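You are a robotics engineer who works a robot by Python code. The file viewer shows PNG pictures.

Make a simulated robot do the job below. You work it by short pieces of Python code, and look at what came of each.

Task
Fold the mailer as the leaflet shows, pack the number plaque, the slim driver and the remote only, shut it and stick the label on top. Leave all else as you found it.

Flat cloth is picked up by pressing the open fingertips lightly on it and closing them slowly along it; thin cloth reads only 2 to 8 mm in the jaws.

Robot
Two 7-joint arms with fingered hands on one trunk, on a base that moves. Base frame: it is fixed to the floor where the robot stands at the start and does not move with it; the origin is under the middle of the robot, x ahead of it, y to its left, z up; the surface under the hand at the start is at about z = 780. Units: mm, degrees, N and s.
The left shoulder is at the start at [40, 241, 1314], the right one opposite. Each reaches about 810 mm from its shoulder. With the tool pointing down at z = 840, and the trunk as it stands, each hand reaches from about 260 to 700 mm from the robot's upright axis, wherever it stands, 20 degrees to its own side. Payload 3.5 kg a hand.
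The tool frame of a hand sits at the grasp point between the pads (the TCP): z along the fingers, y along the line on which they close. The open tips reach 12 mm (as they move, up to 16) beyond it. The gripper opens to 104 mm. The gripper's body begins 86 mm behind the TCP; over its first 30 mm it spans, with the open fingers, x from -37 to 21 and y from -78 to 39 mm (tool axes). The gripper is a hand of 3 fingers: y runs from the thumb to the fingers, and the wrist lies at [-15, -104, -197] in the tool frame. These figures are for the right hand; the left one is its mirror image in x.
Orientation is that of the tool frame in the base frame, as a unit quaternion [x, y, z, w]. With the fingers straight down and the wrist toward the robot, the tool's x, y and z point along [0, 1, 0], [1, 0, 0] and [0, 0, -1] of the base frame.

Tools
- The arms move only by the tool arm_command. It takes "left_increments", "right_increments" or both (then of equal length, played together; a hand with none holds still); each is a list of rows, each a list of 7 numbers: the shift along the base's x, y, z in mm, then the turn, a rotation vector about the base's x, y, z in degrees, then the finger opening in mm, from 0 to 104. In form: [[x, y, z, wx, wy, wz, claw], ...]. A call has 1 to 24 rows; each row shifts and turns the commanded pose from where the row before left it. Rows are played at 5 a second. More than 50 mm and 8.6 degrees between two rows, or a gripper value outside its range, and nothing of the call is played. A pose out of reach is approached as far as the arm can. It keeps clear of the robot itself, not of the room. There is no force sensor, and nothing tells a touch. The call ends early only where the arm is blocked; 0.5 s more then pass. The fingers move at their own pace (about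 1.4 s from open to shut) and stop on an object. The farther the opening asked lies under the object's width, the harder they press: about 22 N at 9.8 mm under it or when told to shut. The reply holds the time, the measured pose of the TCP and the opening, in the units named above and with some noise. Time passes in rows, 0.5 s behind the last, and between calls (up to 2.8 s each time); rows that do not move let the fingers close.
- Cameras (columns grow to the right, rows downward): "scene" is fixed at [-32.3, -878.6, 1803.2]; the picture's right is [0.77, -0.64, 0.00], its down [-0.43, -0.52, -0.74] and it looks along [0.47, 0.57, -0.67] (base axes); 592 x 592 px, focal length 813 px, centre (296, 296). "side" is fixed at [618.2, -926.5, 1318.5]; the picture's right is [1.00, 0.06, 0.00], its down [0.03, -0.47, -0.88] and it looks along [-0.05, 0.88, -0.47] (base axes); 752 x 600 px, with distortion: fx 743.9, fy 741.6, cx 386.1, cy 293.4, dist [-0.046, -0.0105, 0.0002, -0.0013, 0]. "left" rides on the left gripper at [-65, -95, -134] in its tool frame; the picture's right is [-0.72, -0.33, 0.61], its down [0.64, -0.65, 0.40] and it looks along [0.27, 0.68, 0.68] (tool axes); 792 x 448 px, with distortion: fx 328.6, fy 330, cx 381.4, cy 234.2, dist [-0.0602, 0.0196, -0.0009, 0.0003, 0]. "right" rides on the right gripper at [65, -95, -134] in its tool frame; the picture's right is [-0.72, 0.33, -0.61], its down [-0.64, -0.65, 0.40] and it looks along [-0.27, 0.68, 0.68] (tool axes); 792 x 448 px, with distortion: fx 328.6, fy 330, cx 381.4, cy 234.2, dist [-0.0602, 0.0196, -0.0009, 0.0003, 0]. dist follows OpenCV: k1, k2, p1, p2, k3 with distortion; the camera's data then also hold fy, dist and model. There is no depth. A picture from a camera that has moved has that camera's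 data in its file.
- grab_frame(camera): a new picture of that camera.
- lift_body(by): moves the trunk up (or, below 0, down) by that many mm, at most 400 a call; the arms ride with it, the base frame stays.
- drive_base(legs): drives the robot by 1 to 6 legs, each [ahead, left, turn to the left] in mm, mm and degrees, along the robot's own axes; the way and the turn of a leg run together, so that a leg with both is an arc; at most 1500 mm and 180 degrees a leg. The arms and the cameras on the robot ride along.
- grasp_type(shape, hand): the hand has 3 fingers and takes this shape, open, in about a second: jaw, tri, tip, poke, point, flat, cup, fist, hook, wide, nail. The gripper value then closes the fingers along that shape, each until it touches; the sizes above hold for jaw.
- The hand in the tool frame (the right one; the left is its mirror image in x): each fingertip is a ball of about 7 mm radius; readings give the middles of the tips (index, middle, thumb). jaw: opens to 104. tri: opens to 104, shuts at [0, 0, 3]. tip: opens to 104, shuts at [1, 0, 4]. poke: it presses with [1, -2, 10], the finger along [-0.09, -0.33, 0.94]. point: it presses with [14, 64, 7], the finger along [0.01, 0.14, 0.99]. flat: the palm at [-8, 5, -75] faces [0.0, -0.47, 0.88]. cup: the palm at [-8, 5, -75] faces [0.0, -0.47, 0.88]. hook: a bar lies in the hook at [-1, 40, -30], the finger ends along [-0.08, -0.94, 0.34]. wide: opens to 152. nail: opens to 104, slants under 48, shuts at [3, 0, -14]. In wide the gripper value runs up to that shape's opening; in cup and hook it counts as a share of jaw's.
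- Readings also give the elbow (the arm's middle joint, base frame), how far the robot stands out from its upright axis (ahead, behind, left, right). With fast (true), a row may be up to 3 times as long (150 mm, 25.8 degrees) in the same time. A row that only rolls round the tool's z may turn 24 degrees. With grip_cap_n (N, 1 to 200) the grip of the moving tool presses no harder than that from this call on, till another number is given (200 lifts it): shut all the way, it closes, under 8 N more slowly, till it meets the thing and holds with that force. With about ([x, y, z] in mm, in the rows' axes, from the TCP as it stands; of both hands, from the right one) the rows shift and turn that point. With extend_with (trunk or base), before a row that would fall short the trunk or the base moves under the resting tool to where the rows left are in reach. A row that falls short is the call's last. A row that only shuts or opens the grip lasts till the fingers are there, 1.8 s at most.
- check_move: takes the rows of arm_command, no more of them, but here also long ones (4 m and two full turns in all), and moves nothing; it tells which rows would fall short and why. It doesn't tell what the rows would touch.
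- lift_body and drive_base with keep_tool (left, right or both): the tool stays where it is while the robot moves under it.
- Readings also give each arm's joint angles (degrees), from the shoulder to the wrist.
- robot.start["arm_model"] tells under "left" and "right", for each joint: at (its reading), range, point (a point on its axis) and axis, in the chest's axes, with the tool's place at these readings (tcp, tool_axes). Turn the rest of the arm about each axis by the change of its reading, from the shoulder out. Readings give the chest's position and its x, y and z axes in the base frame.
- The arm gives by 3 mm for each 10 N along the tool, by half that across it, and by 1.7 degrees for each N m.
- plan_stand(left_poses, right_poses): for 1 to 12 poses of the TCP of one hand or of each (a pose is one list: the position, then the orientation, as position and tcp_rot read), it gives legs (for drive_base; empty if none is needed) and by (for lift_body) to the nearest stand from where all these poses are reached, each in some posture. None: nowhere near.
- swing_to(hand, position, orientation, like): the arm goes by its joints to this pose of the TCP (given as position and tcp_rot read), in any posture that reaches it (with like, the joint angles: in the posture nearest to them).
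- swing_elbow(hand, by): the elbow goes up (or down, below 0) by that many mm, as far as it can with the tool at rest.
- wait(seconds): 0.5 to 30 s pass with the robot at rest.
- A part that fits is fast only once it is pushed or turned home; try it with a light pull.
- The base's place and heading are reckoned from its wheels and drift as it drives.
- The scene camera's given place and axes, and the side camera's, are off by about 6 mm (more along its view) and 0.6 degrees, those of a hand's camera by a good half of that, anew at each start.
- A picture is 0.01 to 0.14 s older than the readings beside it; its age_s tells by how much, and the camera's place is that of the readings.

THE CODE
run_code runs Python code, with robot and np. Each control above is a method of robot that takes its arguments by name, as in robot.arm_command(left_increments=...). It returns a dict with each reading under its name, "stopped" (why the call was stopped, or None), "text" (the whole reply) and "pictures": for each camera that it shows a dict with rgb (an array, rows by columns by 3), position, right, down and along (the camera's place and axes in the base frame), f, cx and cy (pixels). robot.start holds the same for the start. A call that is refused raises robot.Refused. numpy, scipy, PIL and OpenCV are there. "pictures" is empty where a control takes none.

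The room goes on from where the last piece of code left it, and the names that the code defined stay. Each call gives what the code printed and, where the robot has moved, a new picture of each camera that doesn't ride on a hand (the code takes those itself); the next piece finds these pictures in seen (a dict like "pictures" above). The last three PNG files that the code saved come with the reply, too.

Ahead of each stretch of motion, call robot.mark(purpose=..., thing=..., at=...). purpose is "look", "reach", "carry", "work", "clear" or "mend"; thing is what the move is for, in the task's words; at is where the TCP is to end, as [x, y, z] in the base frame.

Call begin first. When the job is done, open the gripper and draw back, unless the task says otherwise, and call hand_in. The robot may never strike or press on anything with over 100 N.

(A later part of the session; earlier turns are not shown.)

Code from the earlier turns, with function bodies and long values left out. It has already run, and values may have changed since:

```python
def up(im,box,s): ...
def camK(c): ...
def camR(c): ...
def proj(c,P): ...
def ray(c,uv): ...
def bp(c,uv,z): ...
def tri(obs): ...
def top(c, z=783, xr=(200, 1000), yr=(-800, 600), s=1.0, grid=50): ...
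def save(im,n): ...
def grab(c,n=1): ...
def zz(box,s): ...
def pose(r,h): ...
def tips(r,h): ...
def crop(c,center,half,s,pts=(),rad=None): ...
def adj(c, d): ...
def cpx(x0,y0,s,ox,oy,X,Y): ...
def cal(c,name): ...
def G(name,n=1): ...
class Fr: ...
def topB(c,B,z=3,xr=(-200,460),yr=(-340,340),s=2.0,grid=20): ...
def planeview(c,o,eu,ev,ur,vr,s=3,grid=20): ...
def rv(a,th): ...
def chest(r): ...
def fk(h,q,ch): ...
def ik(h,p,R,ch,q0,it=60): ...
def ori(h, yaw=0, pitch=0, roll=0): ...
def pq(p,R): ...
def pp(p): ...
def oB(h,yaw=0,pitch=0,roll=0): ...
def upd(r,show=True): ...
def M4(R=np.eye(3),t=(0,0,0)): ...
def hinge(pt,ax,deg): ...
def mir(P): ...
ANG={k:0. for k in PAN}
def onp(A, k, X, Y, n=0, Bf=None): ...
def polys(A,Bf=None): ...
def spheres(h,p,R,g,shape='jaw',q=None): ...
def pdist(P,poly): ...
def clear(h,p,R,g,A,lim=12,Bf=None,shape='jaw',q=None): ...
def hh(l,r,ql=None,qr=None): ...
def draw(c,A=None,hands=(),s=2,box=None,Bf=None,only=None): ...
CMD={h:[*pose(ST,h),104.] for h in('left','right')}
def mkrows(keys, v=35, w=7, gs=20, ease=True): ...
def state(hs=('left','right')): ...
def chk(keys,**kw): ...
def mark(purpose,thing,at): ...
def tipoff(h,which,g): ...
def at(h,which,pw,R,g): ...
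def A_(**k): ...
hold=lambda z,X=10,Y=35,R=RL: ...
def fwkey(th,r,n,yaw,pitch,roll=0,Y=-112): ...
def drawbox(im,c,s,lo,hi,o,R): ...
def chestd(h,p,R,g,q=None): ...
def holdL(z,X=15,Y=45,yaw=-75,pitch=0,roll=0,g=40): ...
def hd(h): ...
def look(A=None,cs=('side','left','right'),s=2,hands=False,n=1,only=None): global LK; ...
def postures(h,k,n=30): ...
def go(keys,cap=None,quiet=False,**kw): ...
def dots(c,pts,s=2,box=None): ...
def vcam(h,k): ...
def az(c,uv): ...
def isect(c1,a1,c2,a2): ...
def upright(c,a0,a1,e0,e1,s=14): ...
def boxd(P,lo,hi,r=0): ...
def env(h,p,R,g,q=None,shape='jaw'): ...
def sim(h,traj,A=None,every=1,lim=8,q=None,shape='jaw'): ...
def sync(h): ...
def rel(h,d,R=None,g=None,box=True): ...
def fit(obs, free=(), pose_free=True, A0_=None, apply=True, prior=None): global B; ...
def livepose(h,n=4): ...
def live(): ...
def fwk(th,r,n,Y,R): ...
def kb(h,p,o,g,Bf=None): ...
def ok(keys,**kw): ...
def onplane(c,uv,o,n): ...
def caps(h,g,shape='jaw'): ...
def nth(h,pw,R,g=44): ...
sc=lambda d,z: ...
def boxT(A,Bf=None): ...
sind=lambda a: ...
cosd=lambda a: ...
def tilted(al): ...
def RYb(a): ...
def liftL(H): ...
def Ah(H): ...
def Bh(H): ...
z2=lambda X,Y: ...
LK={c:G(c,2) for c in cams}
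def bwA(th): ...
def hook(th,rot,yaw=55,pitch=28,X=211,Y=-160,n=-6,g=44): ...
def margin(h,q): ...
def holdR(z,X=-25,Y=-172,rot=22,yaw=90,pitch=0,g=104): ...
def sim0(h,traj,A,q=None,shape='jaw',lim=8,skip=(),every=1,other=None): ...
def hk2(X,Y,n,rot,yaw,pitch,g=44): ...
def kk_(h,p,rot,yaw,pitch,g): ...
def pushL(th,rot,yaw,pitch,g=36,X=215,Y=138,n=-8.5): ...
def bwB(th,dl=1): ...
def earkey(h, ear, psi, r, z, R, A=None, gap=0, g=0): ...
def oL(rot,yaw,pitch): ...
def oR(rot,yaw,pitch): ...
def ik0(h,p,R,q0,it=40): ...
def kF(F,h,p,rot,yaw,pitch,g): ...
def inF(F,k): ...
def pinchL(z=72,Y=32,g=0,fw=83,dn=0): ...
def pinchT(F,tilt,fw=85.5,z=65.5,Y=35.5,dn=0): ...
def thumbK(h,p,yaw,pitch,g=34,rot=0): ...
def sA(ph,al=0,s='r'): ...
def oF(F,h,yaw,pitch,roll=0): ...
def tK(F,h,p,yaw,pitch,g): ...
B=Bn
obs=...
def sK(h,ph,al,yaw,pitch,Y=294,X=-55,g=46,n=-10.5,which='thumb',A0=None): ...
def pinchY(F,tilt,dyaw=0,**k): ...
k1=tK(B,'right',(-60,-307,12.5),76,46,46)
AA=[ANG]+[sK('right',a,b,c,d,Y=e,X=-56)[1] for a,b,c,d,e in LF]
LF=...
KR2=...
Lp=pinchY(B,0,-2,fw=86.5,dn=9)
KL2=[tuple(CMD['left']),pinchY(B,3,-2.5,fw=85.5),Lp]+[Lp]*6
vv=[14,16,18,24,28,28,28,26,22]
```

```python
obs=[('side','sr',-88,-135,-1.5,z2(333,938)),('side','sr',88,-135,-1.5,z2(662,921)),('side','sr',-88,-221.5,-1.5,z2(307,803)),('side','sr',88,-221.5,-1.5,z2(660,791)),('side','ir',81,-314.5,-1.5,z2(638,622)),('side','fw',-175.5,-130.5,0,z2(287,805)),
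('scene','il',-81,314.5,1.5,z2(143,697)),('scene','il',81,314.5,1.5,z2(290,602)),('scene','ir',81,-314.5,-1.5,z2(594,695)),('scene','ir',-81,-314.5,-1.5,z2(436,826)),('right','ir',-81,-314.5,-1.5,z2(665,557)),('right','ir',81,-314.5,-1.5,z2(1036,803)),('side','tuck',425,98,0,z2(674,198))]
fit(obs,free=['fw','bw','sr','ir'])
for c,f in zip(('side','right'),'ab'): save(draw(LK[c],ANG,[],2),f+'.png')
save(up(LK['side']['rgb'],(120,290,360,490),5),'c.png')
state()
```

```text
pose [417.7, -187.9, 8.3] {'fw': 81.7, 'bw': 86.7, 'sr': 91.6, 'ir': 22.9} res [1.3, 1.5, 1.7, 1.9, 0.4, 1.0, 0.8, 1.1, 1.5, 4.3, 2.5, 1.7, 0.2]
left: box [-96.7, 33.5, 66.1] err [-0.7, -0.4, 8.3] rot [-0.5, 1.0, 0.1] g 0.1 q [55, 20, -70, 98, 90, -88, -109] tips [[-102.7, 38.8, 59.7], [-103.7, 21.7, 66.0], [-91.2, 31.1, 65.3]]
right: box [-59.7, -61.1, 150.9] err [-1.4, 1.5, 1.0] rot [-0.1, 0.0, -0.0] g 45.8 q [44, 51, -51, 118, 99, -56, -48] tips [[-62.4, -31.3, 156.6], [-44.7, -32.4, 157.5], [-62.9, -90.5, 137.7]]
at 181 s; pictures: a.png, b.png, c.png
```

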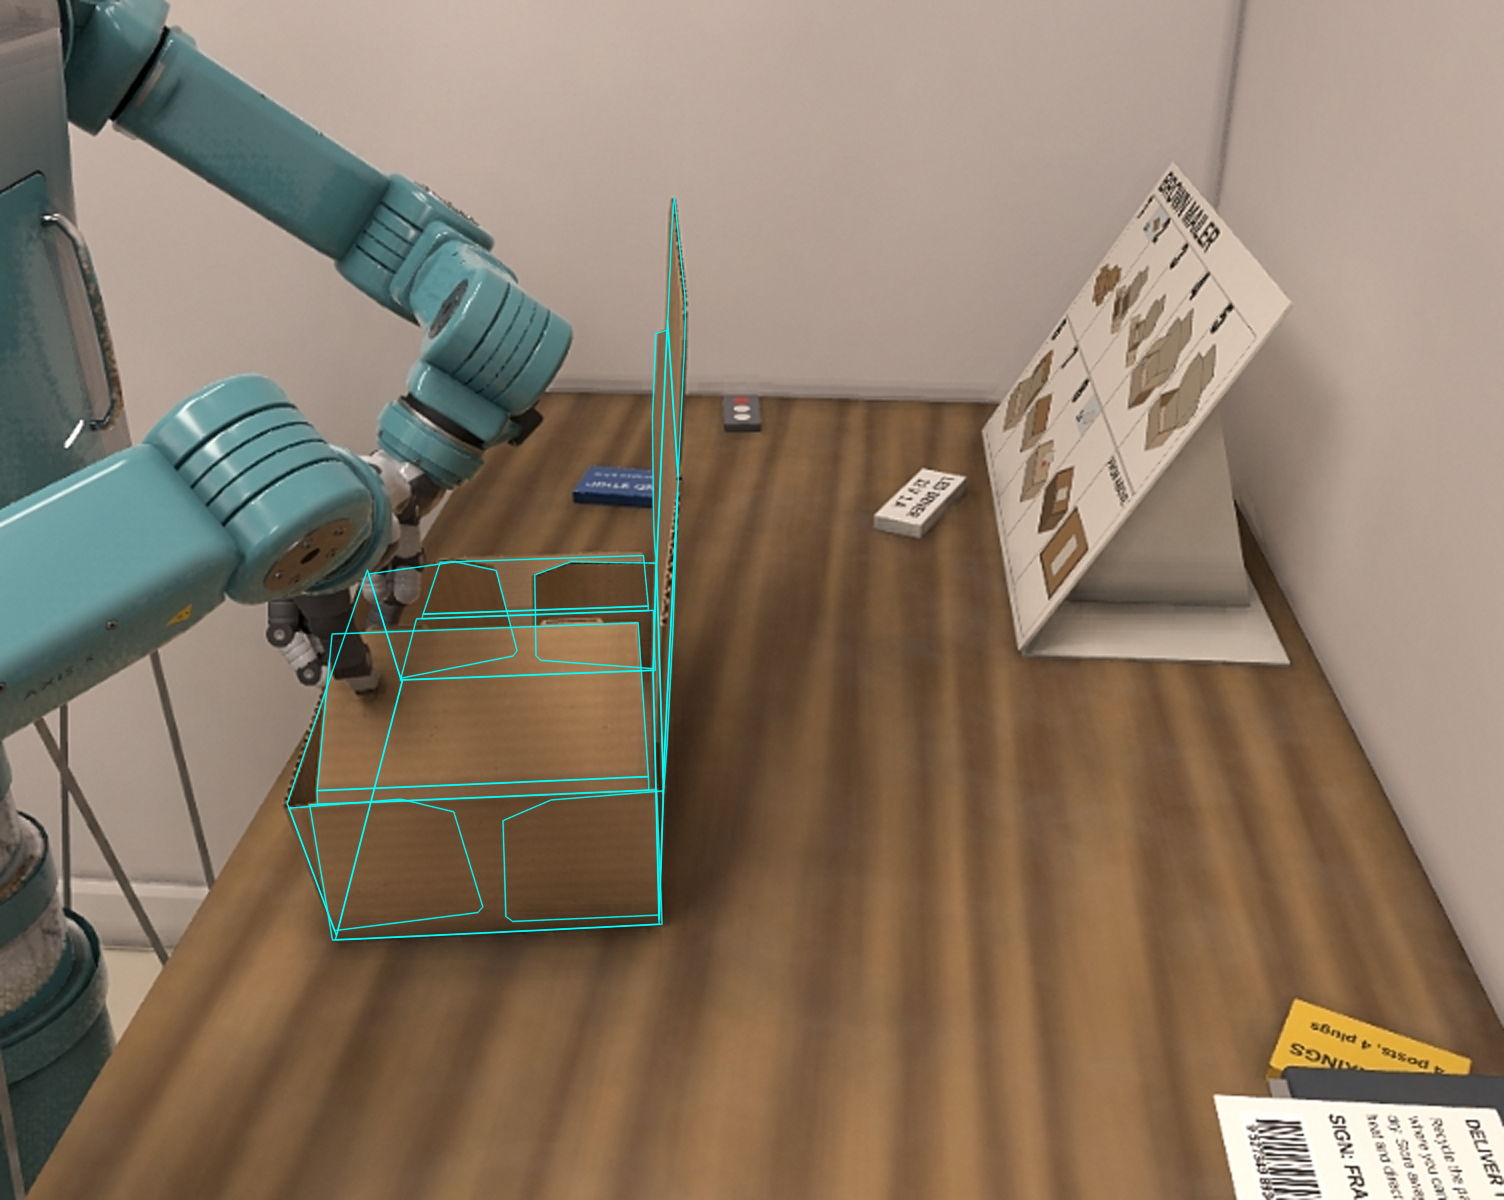

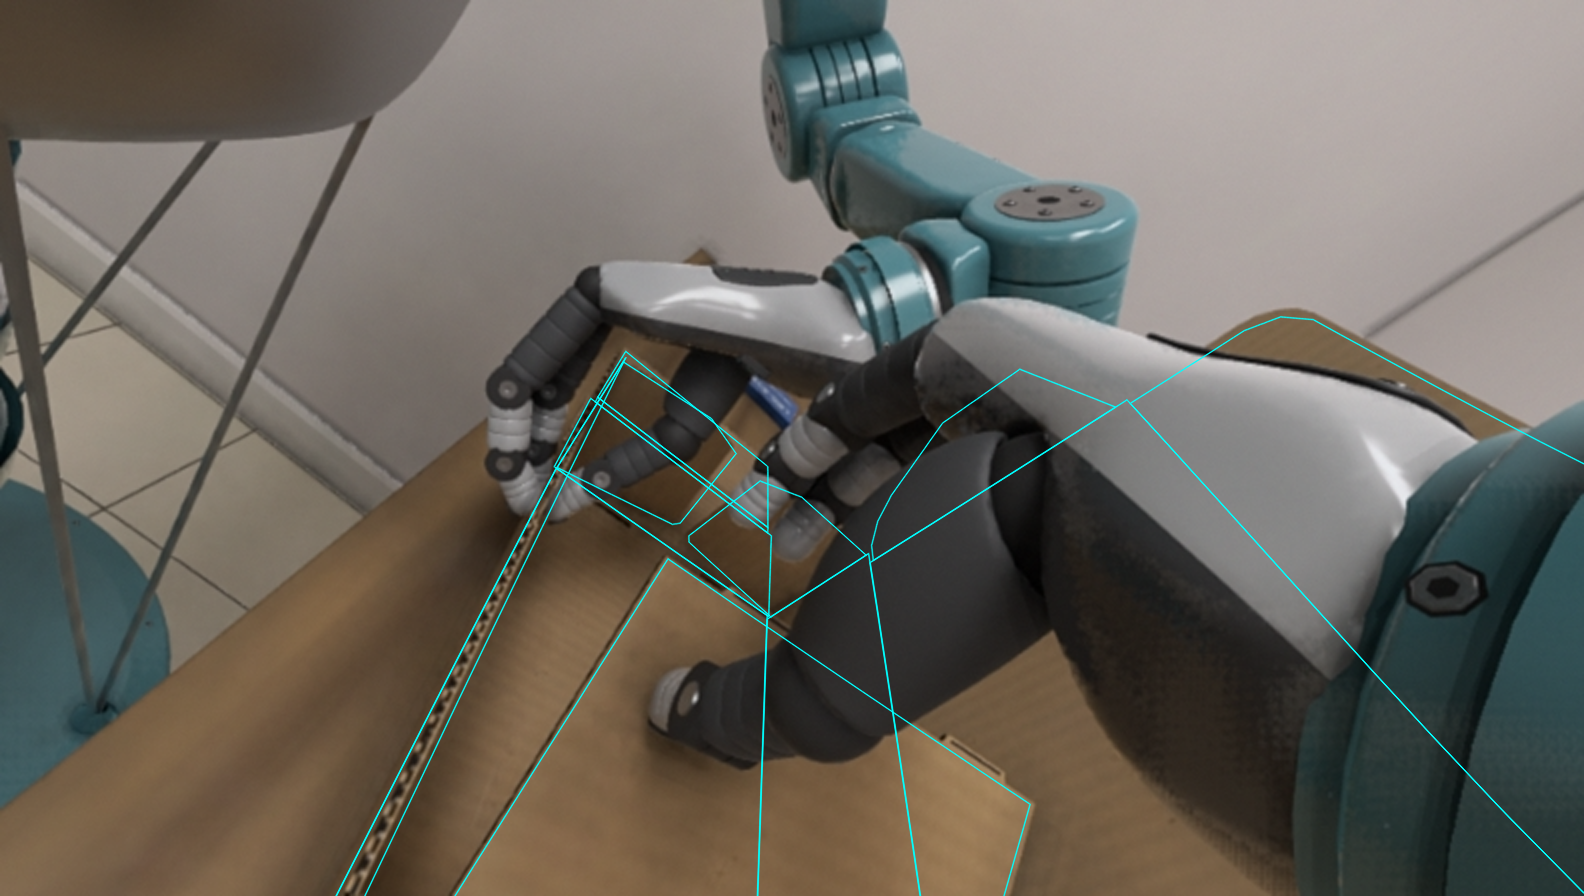

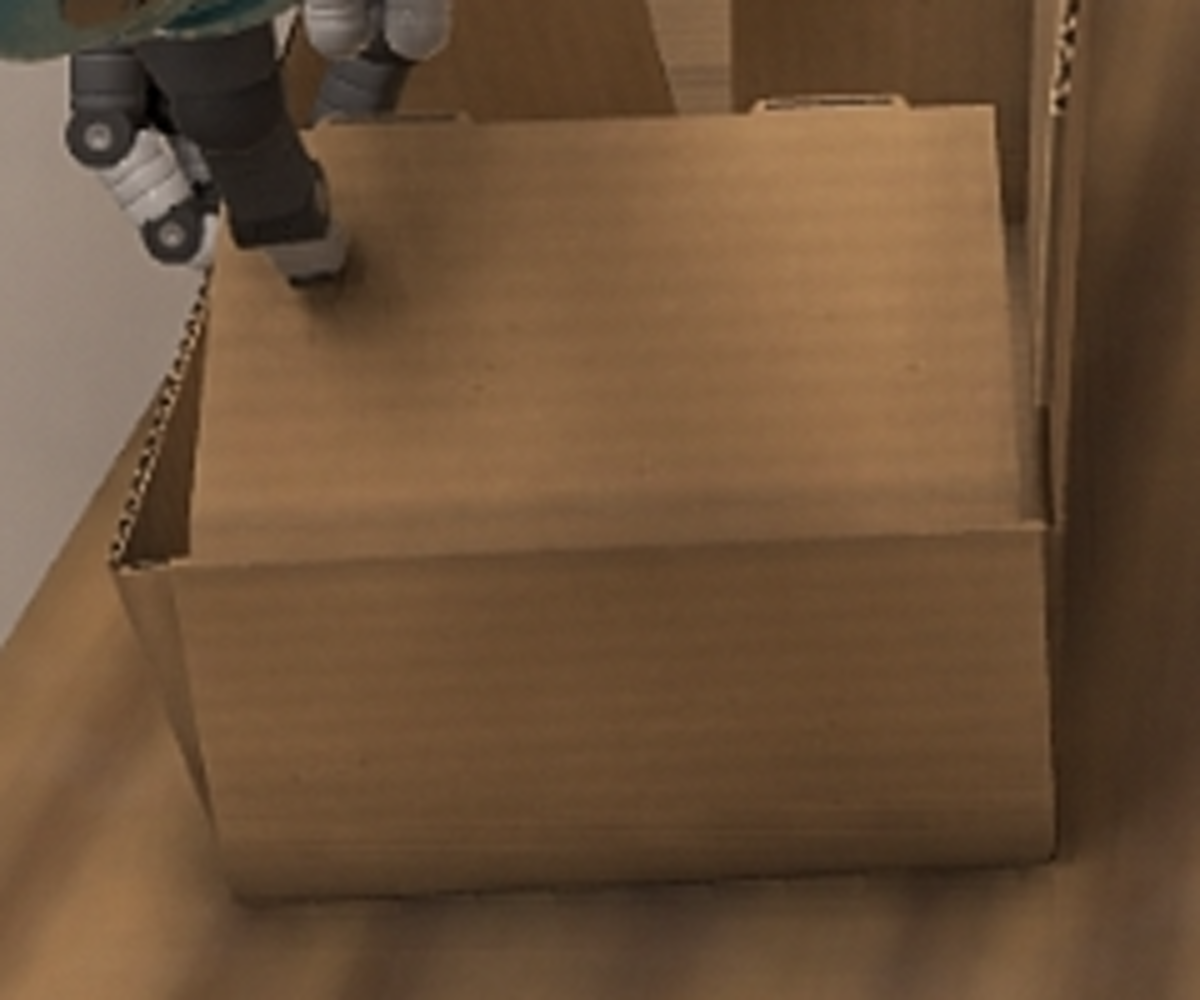

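```python
def fK(F,h,p,yaw,pitch,g): return at(h,'fingers',F.w(p),oF(F,h,yaw,pitch),g)
def rollK(h,ph,al,pitch,g=None,r=60,X=-8,tu=-10.3,yaw=90):
    # fingertips on the inner flap; if g is None the thumb stands tu off the wall's middle plane
    s='r' if h=='right' else 'l'; m=-1 if s=='r' else 1
    a=A_(**{'base':0,'fw':88,'s'+s:ph,'p'+s:al/2,'i'+s:al/2})
    pf=onp(a,'i'+s,X,m*(228.5+r),-8.8); u=134-m*B.l(pf)[1]
    if g is None: g=max(0,((u-tu)/np.cos(np.radians(pitch))-15)/(103.3/104))
    return at(h,'fingers',pf,oB(h,-m*yaw,pitch,0),g),a
OV=[sK('right',80,32,86,25,Y=294,X=-48,g=60),sK('right',62,20,88,30,Y=298,X=-35,g=66),(fK(B,'right',(-14,-215,196),90,30,66),sA(58,15)),(fK(B,'right',(-8,-245,170),90,30,66),sA(58,15)),(fK(B,'right',(-8,-240,138),90,30,66),sA(58,15))]
RO=[rollK('right',62,15,30,66),rollK('right',76,25,30,66),rollK('right',90,35,28,66),rollK('right',90,55,27,68),rollK('right',90,75,25,68),rollK('right',90,95,23),rollK('right',90,115,20),rollK('right',90,135,17),rollK('right',90,150,13),rollK('right',90,165,9),rollK('right',90,180,6)]
Lq=pinchY(B,0,-1,fw=88.5,dn=9); print(pp(B.l(Lq[0])),pp(B.l(CMD['left'][0])))
q=sim0('right',[k for k,a in OV+RO],[a for k,a in OV+RO],other=[Lq]*20)
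print([(round(k[2]),pp(B.l(k[0]+k[1]@tipoff('right','thumb',k[2])))) for k,a in OV+RO])
```

```text
[-88.7, 35.5, 58.0] [-96.0, 33.8, 57.8]
1 [-46, -101, 178] [43, 54, -44, 111, 115, -61, -62] 0 elb [194, -640, 1066] {} {'ir:thumb': 0.8} 
2 [-34, -164, 175] [41, 56, -39, 98, 127, -72, -78] 0 elb [184, -647, 1070] {} {'ir:thumb': 0.6} 
3 [-16, -252, 179] [47, 55, -38, 78, 130, -89, -88] 0 elb [200, -646, 1083] {} {} 
4 [-11, -282, 153] [49, 53, -39, 66, 128, -95, -95] 0 elb [212, -636, 1078] {} {} 
5 [-11, -277, 121] [47, 50, -40, 63, 127, -94, -99] 0 elb [214, -628, 1066] {} {} 
6 [-10, -236, 125] [44, 50, -40, 73, 127, -87, -94] 0 elb [206, -628, 1060] {} {'ir:index': 0.2, 'ir:middle': -3.5} 
7 [-10, -189, 137] [43, 50, -40, 82, 125, -80, -87] 0 elb [205, -626, 1055] {} {'ir:index': 0.4, 'ir:middle': 0.0} 
8 [-11, -142, 135] [44, 48, -43, 90, 121, -73, -80] 0 elb [210, -617, 1048] {} {'ir:index': 0.6, 'ir:middle': -0.0} 
9 [-10, -125, 122] [43, 46, -45, 90, 118, -71, -79] 0 elb [213, -610, 1042] {} {'ir:index': 0.6, 'ir:middle': -0.0} 
10 [-11, -113, 105] [43, 44, -47, 90, 115, -69, -78] 0 elb [216, -603, 1036] {} {'efr:thumb': 7.2, 'sr:thumb': 5.6, 'pr:thumb': 6.0, 'ir:index': 0.6, 'ir:middle': 0.0} 
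11 [-10, -108, 85] [43, 43, -49, 89, 112, -68, -79] 0 elb [217, -597, 1031] {} {'efr:thumb': 0.4, 'sr:thumb': 1.0, 'pr:thumb': 6.4, 'ir:index': 0.6, 'ir:middle': -0.0} 
12 [-11, -108, 66] [43, 42, -50, 88, 109, -67, -78] 0 elb [219, -594, 1029] {} {'efr:thumb': 0.3, 'sr:thumb': 0.9, 'ir:index': 0.4, 'ir:middle': -0.0} 
13 [-10, -112, 49] [43, 42, -52, 88, 106, -66, -78] 0 elb [220, -591, 1028] {} {'efr:thumb': 0.2, 'sr:thumb': 0.8, 'pr:thumb': 7.4, 'ir:index': 0.2, 'ir:middle': 0.0} 
14 [-11, -118, 41] [45, 42, -54, 88, 102, -66, -75] 0 elb [223, -592, 1031] {} {'efr:thumb': 0.1, 'sr:thumb': 0.7, 'ir:index': 0.1, 'ir:middle': -0.0} 
15 [-10, -124, 35] [46, 42, -56, 89, 98, -66, -72] 0 elb [226, -592, 1034] {} {'efr:thumb': 0.1, 'sr:thumb': 0.6, 'ir:index': 0.0, 'ir:middle': -0.0} 
16 [-10, -131, 32] [47, 43, -57, 90, 96, -66, -70] 0 elb [228, -594, 1037] {} {'efr:thumb': 0.0, 'efr:index': 7.2, 'sr:thumb': 0.6, 'sr:index': 7.0, 'sr:middle': 7.0, 'ir:thumb': 7.6, 'ir:index': -0.0, 'ir:middle': -0.0} 
[(60, [-48.0, -133.7, 159.3]), (66, [-35.0, -197.3, 152.8]), (66, [-16.5, -285.5, 156.9]), (66, [-10.5, -315.5, 130.9]), (66, [-10.5, -310.5, 98.9]), (66, [-10.5, -270.1, 102.7]), (66, [-10.5, -223.0, 114.9]), (66, [-10.5, -176.5, 113.3]), (68, [-10.5, -160.8, 100.6]), (68, [-10.5, -149.5, 85.0]), (68, [-10.5, -144.8, 66.3]), (65, [-10.5, -144.8, 49.6]), (54, [-10.5, -144.7, 36.7]), (41, [-10.5, -144.6, 31.8]), (27, [-10.5, -144.5, 28.8]), (11, [-10.5, -144.4, 27.3])]
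at 181 s; pictures: none, as the robot has not moved
```

```python
KR3=[k for k,a in OV[:3]]+[fK(B,'right',(-8,-240,172),90,30,66),fK(B,'right',(-8,-238,145),90,30,66)]
KL3=[Lq]*5
if ok({'left':KL3,'right':KR3},v=[22,28,30,30,24],w=4):
    mark('reach','inner flap of the right side wall',KR3[-1][0])
    go({'left':KL3,'right':KR3},v=[22,28,30,30,24],w=4)
    ANG.update(fw=88,sr=60,pr=8,ir=8)
    look(ANG,cs=('scene','side','right'))
```

```text
t 183.4 11 rows
left: box [-90.6, 34.0, 65.8] err [-1.7, -1.8, 7.8] rot [-0.4, 1.0, -0.1] g 0.1 q [55, 20, -70, 97, 90, -88, -109] tips [[-96.6, 39.2, 59.4], [-96.5, 21.9, 66.1], [-85.0, 31.7, 65.0]]
right: box [-10.0, -276.2, 128.5] err [0.7, -1.5, 0.0] rot [0.2, 0.3, -0.1] g 65.1 q [47, 50, -39, 64, 127, -94, -98] tips [[-15.6, -239.7, 145.2], [0.8, -239.7, 144.9], [-9.9, -311.9, 104.8]]
at 183 s; pictures: scene, side, a.png, b.png, c.png
```

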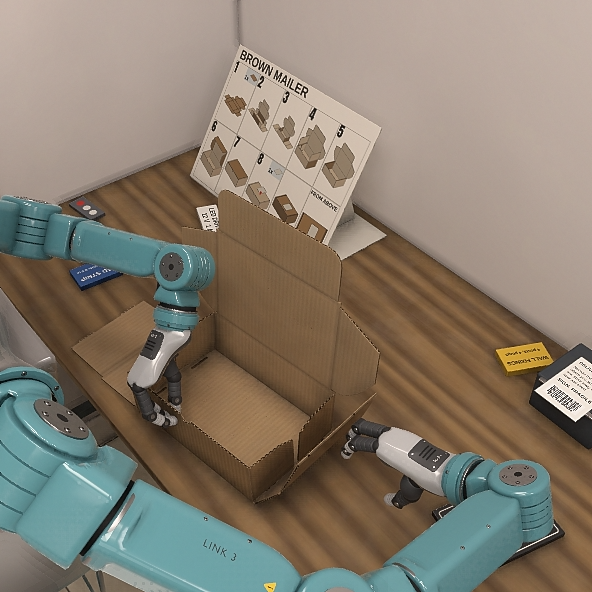

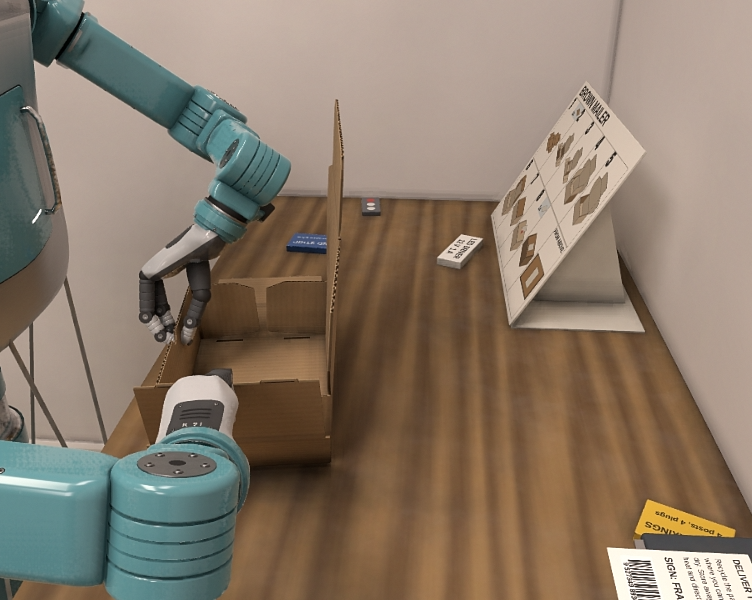

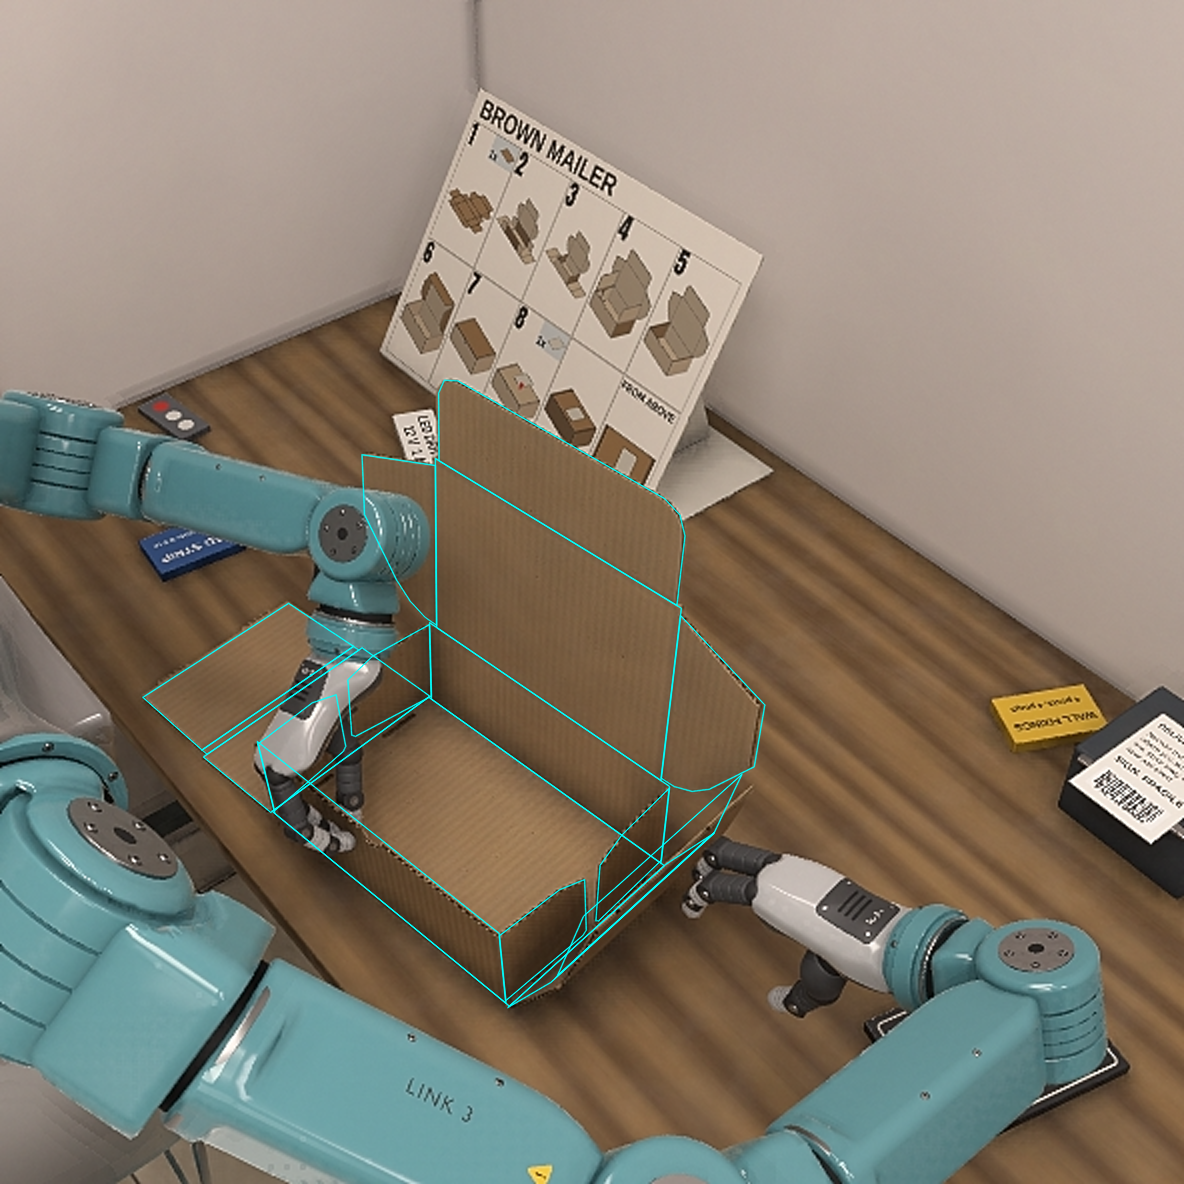

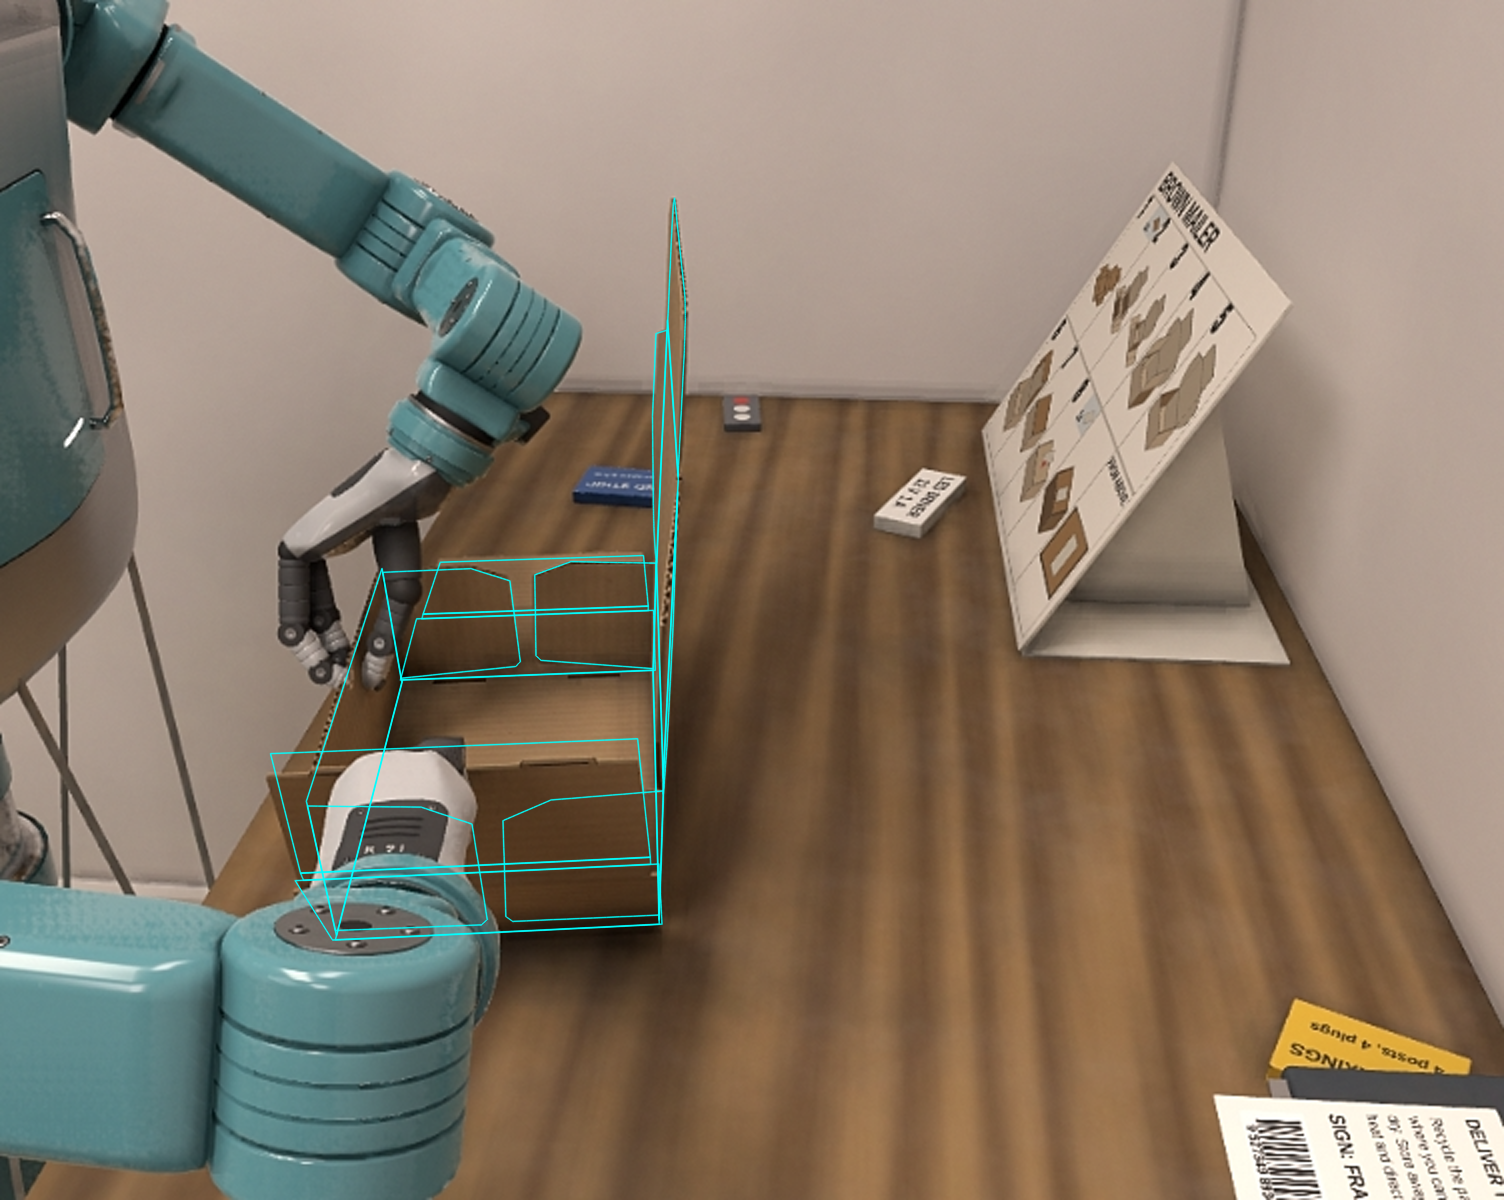

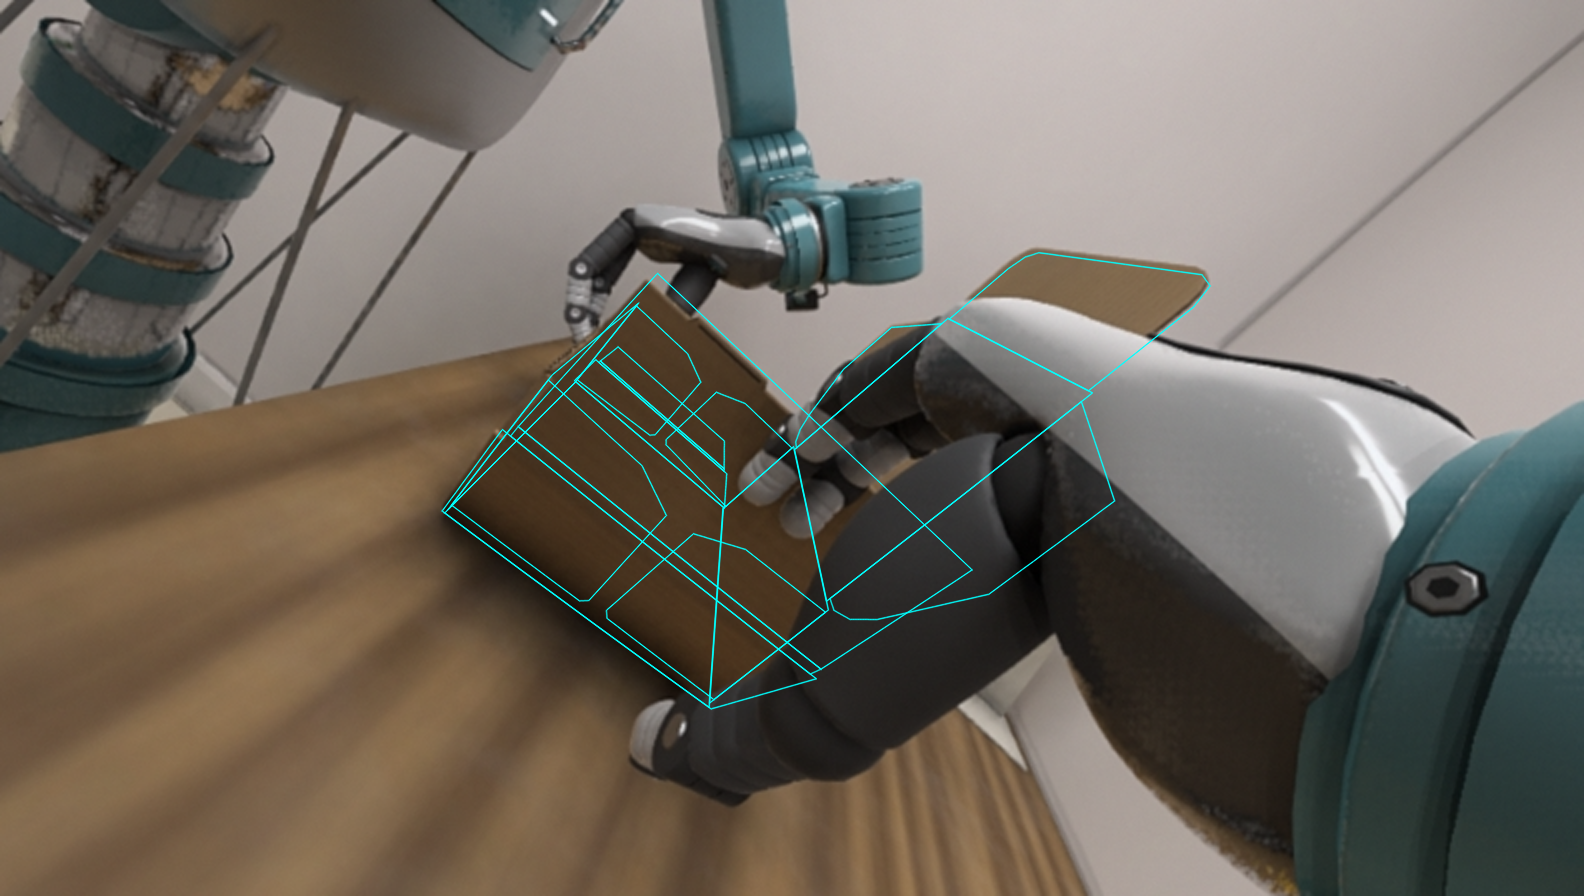

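```python
KR4=[k for k,a in RO[:8]]
vv=[24,28,28,22,18,16,15,14]
if ok({'right':KR4},v=vv,w=4):
    mark('work','inner flap of the right side wall',KR4[-1][0])
    go({'right':KR4},v=vv,w=4,gs=10)
    ANG.update(sr=90,pr=67.5,ir=67.5,efr=89.5,ebr=89.5)
    look(ANG,cs=('scene','side','left'))
```

```text
t 186.2 12 rows
left: box [-90.6, 34.1, 65.7] err [-1.7, -1.7, 7.7] rot [-0.4, 1.0, -0.1] g 0.1 q [55, 20, -70, 97, 90, -88, -109] tips [[-95.5, 38.8, 59.6], [-96.5, 22.0, 66.0], [-85.0, 31.8, 64.9]]
right: box [-11.9, -112.0, 50.3] err [-1.4, 0.2, 0.9] rot [0.4, 0.1, -0.0] g 54.8 q [43, 42, -52, 88, 106, -66, -78] tips [[-17.5, -76.1, 57.6], [-1.2, -76.2, 56.8], [-12.3, -141.4, 38.1]]
at 186 s; pictures: scene, side, a.png, b.png, c.png
```

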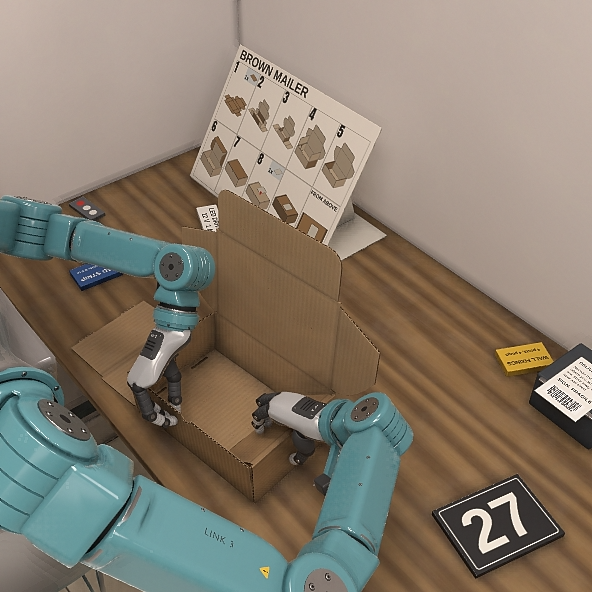

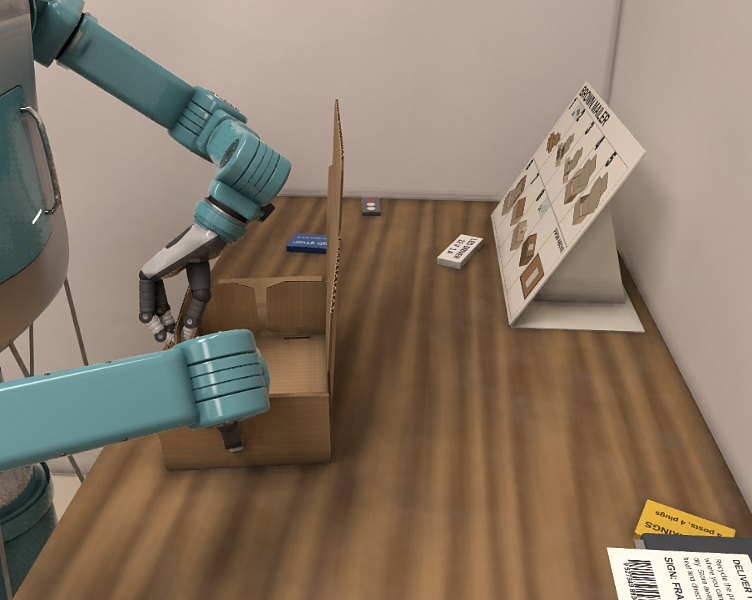

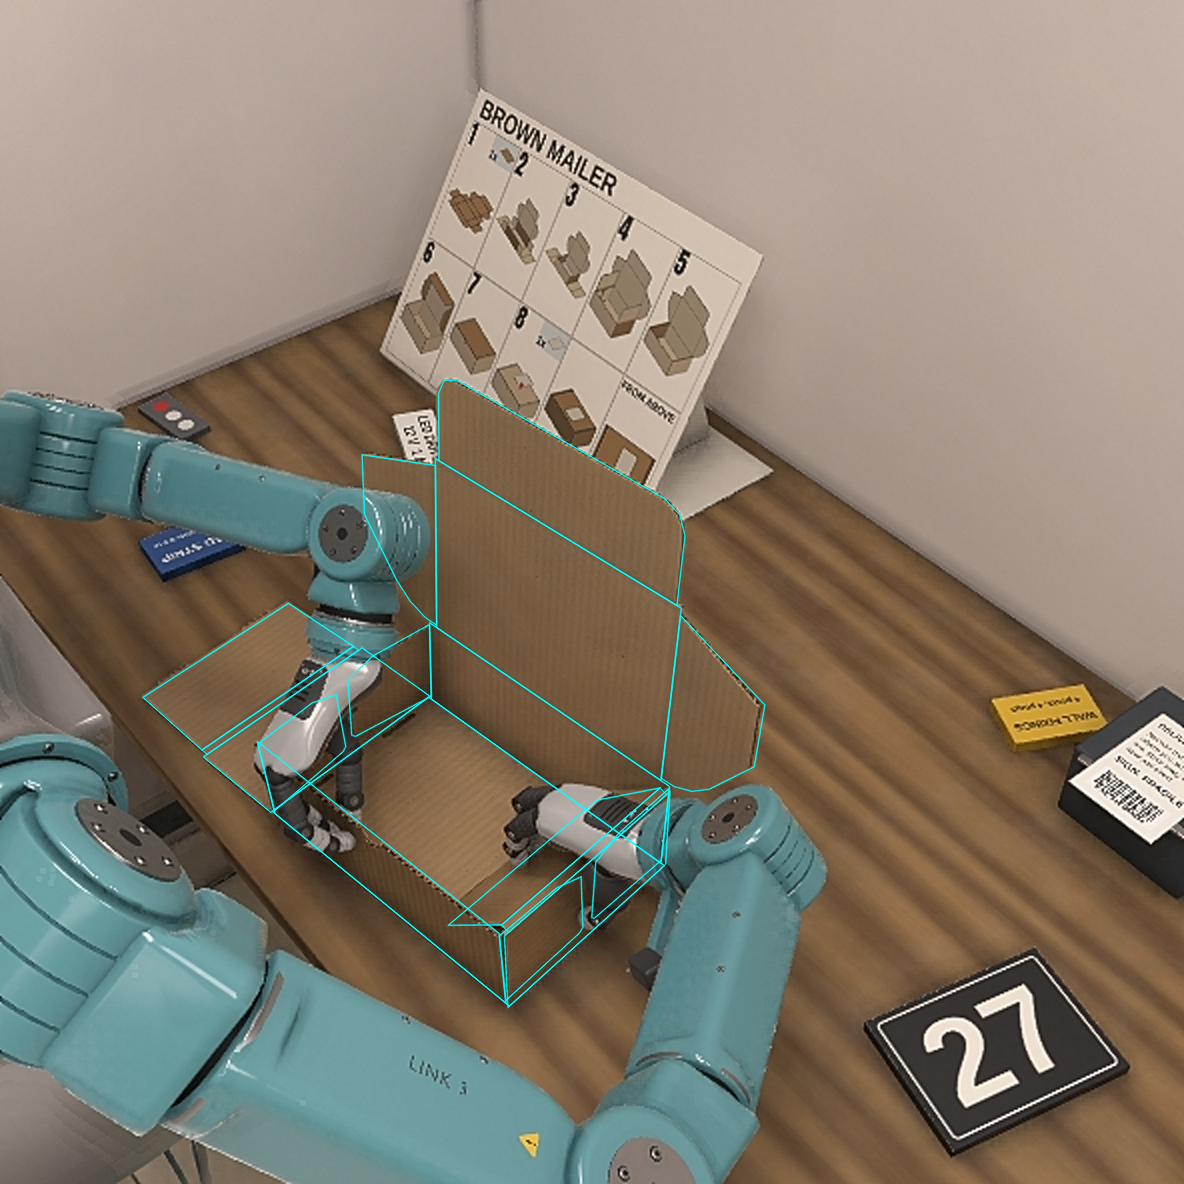

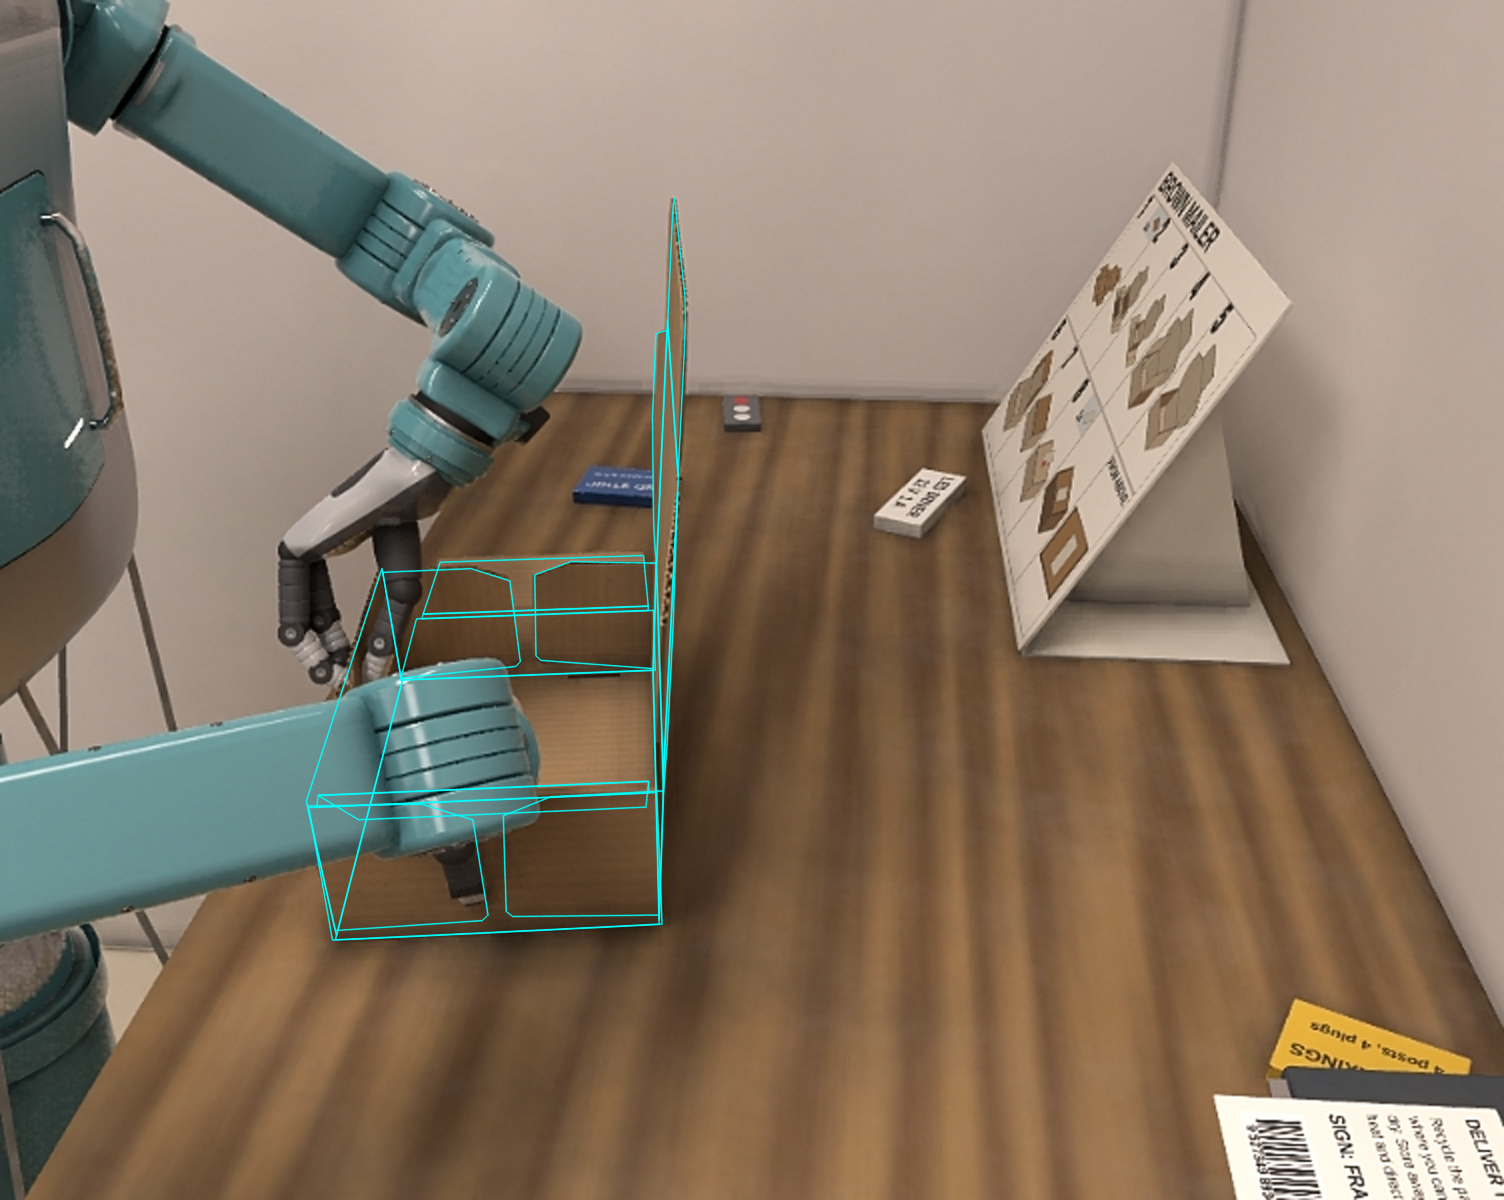

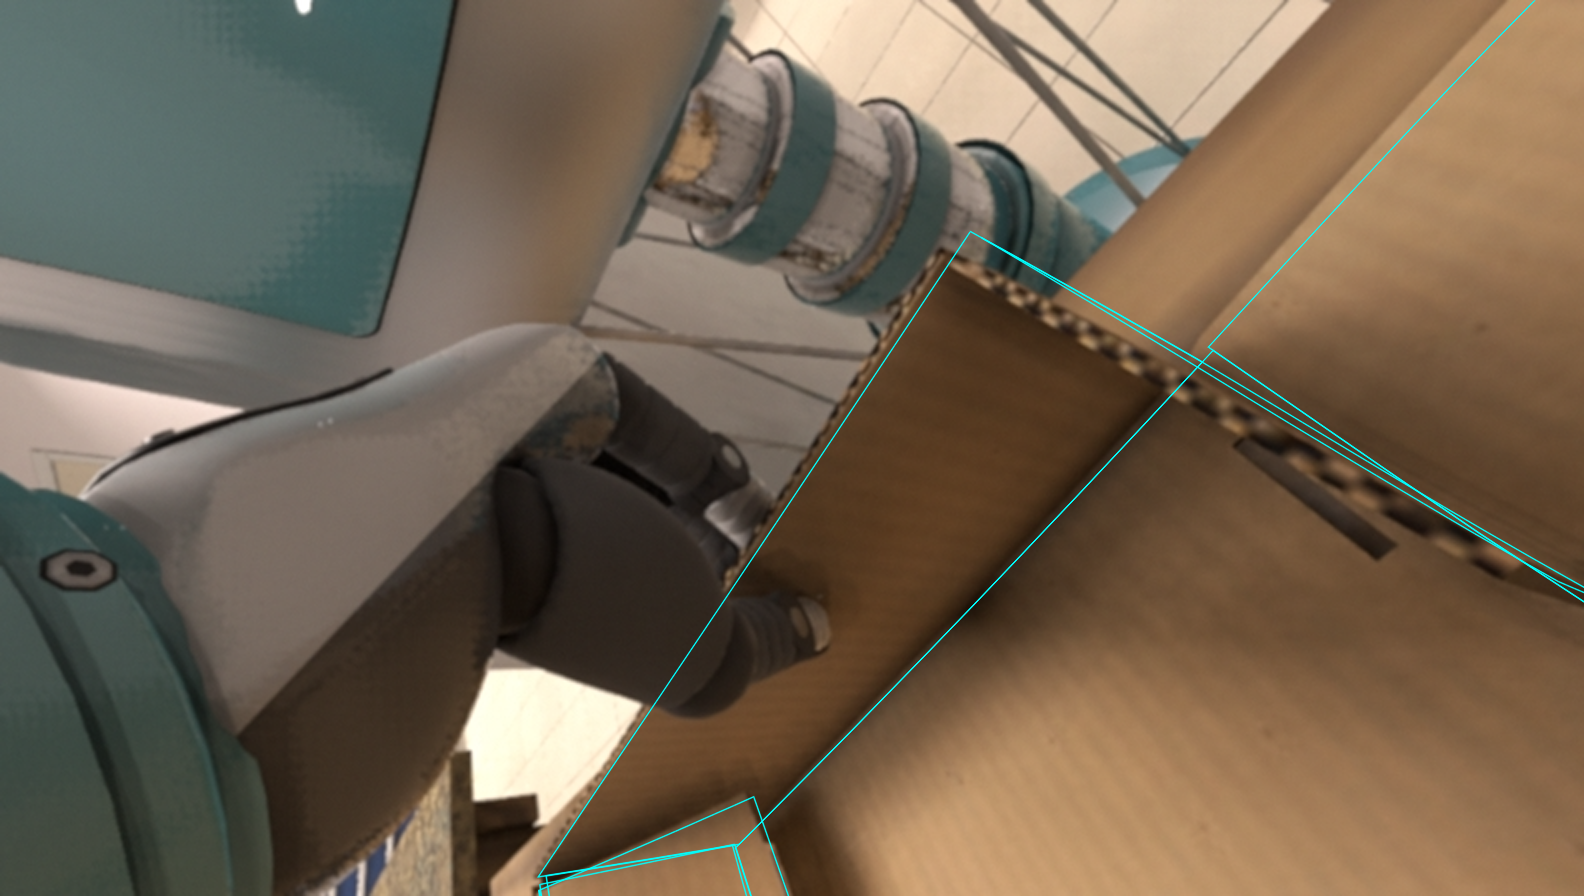

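```python
KR5=[rollK('right',90,150,13,r=61,tu=-9.5)[0],rollK('right',90,165,9,r=62,tu=-9.5)[0]]
kf=rollK('right',90,180,6,r=62,tu=-9.5)[0]
KR5+=[kf,(kf[0],kf[1],0)]
print([(pp(B.l(k[0])),round(k[2])) for k in KR5])
mark('work','inner flap of the right side wall',KR5[-1][0])
go({'right':KR5},v=6,w=2.5,gs=7)
ANG.update(sr=90,pr=90,ir=90,efr=90,ebr=90)
look(ANG,cs=('scene','right','left'))
```

```text
[([-10.5, -116.9, 40.1], 41), ([-10.5, -123.2, 33.1], 27), ([-10.5, -130.8, 29.7], 11), ([-10.5, -130.8, 29.7], 0)]
t 188.7 9 rows
left: box [-90.5, 34.1, 65.6] err [-1.6, -1.7, 7.6] rot [-0.5, 1.1, -0.1] g 0.1 q [55, 20, -70, 97, 90, -88, -109] tips [[-95.4, 38.8, 59.5], [-96.4, 22.0, 66.0], [-84.9, 31.8, 64.8]]
right: box [-11.3, -128.2, 32.3] err [-1.2, 2.5, 2.6] rot [0.3, 0.1, -0.1] g 28.6 q [46, 42, -56, 90, 95, -66, -70] tips [[-17.9, -105.5, 31.6], [-0.9, -105.9, 31.8], [-12.3, -141.6, 28.7]]
at 189 s; pictures: scene, side, a.png, b.png, c.png
```

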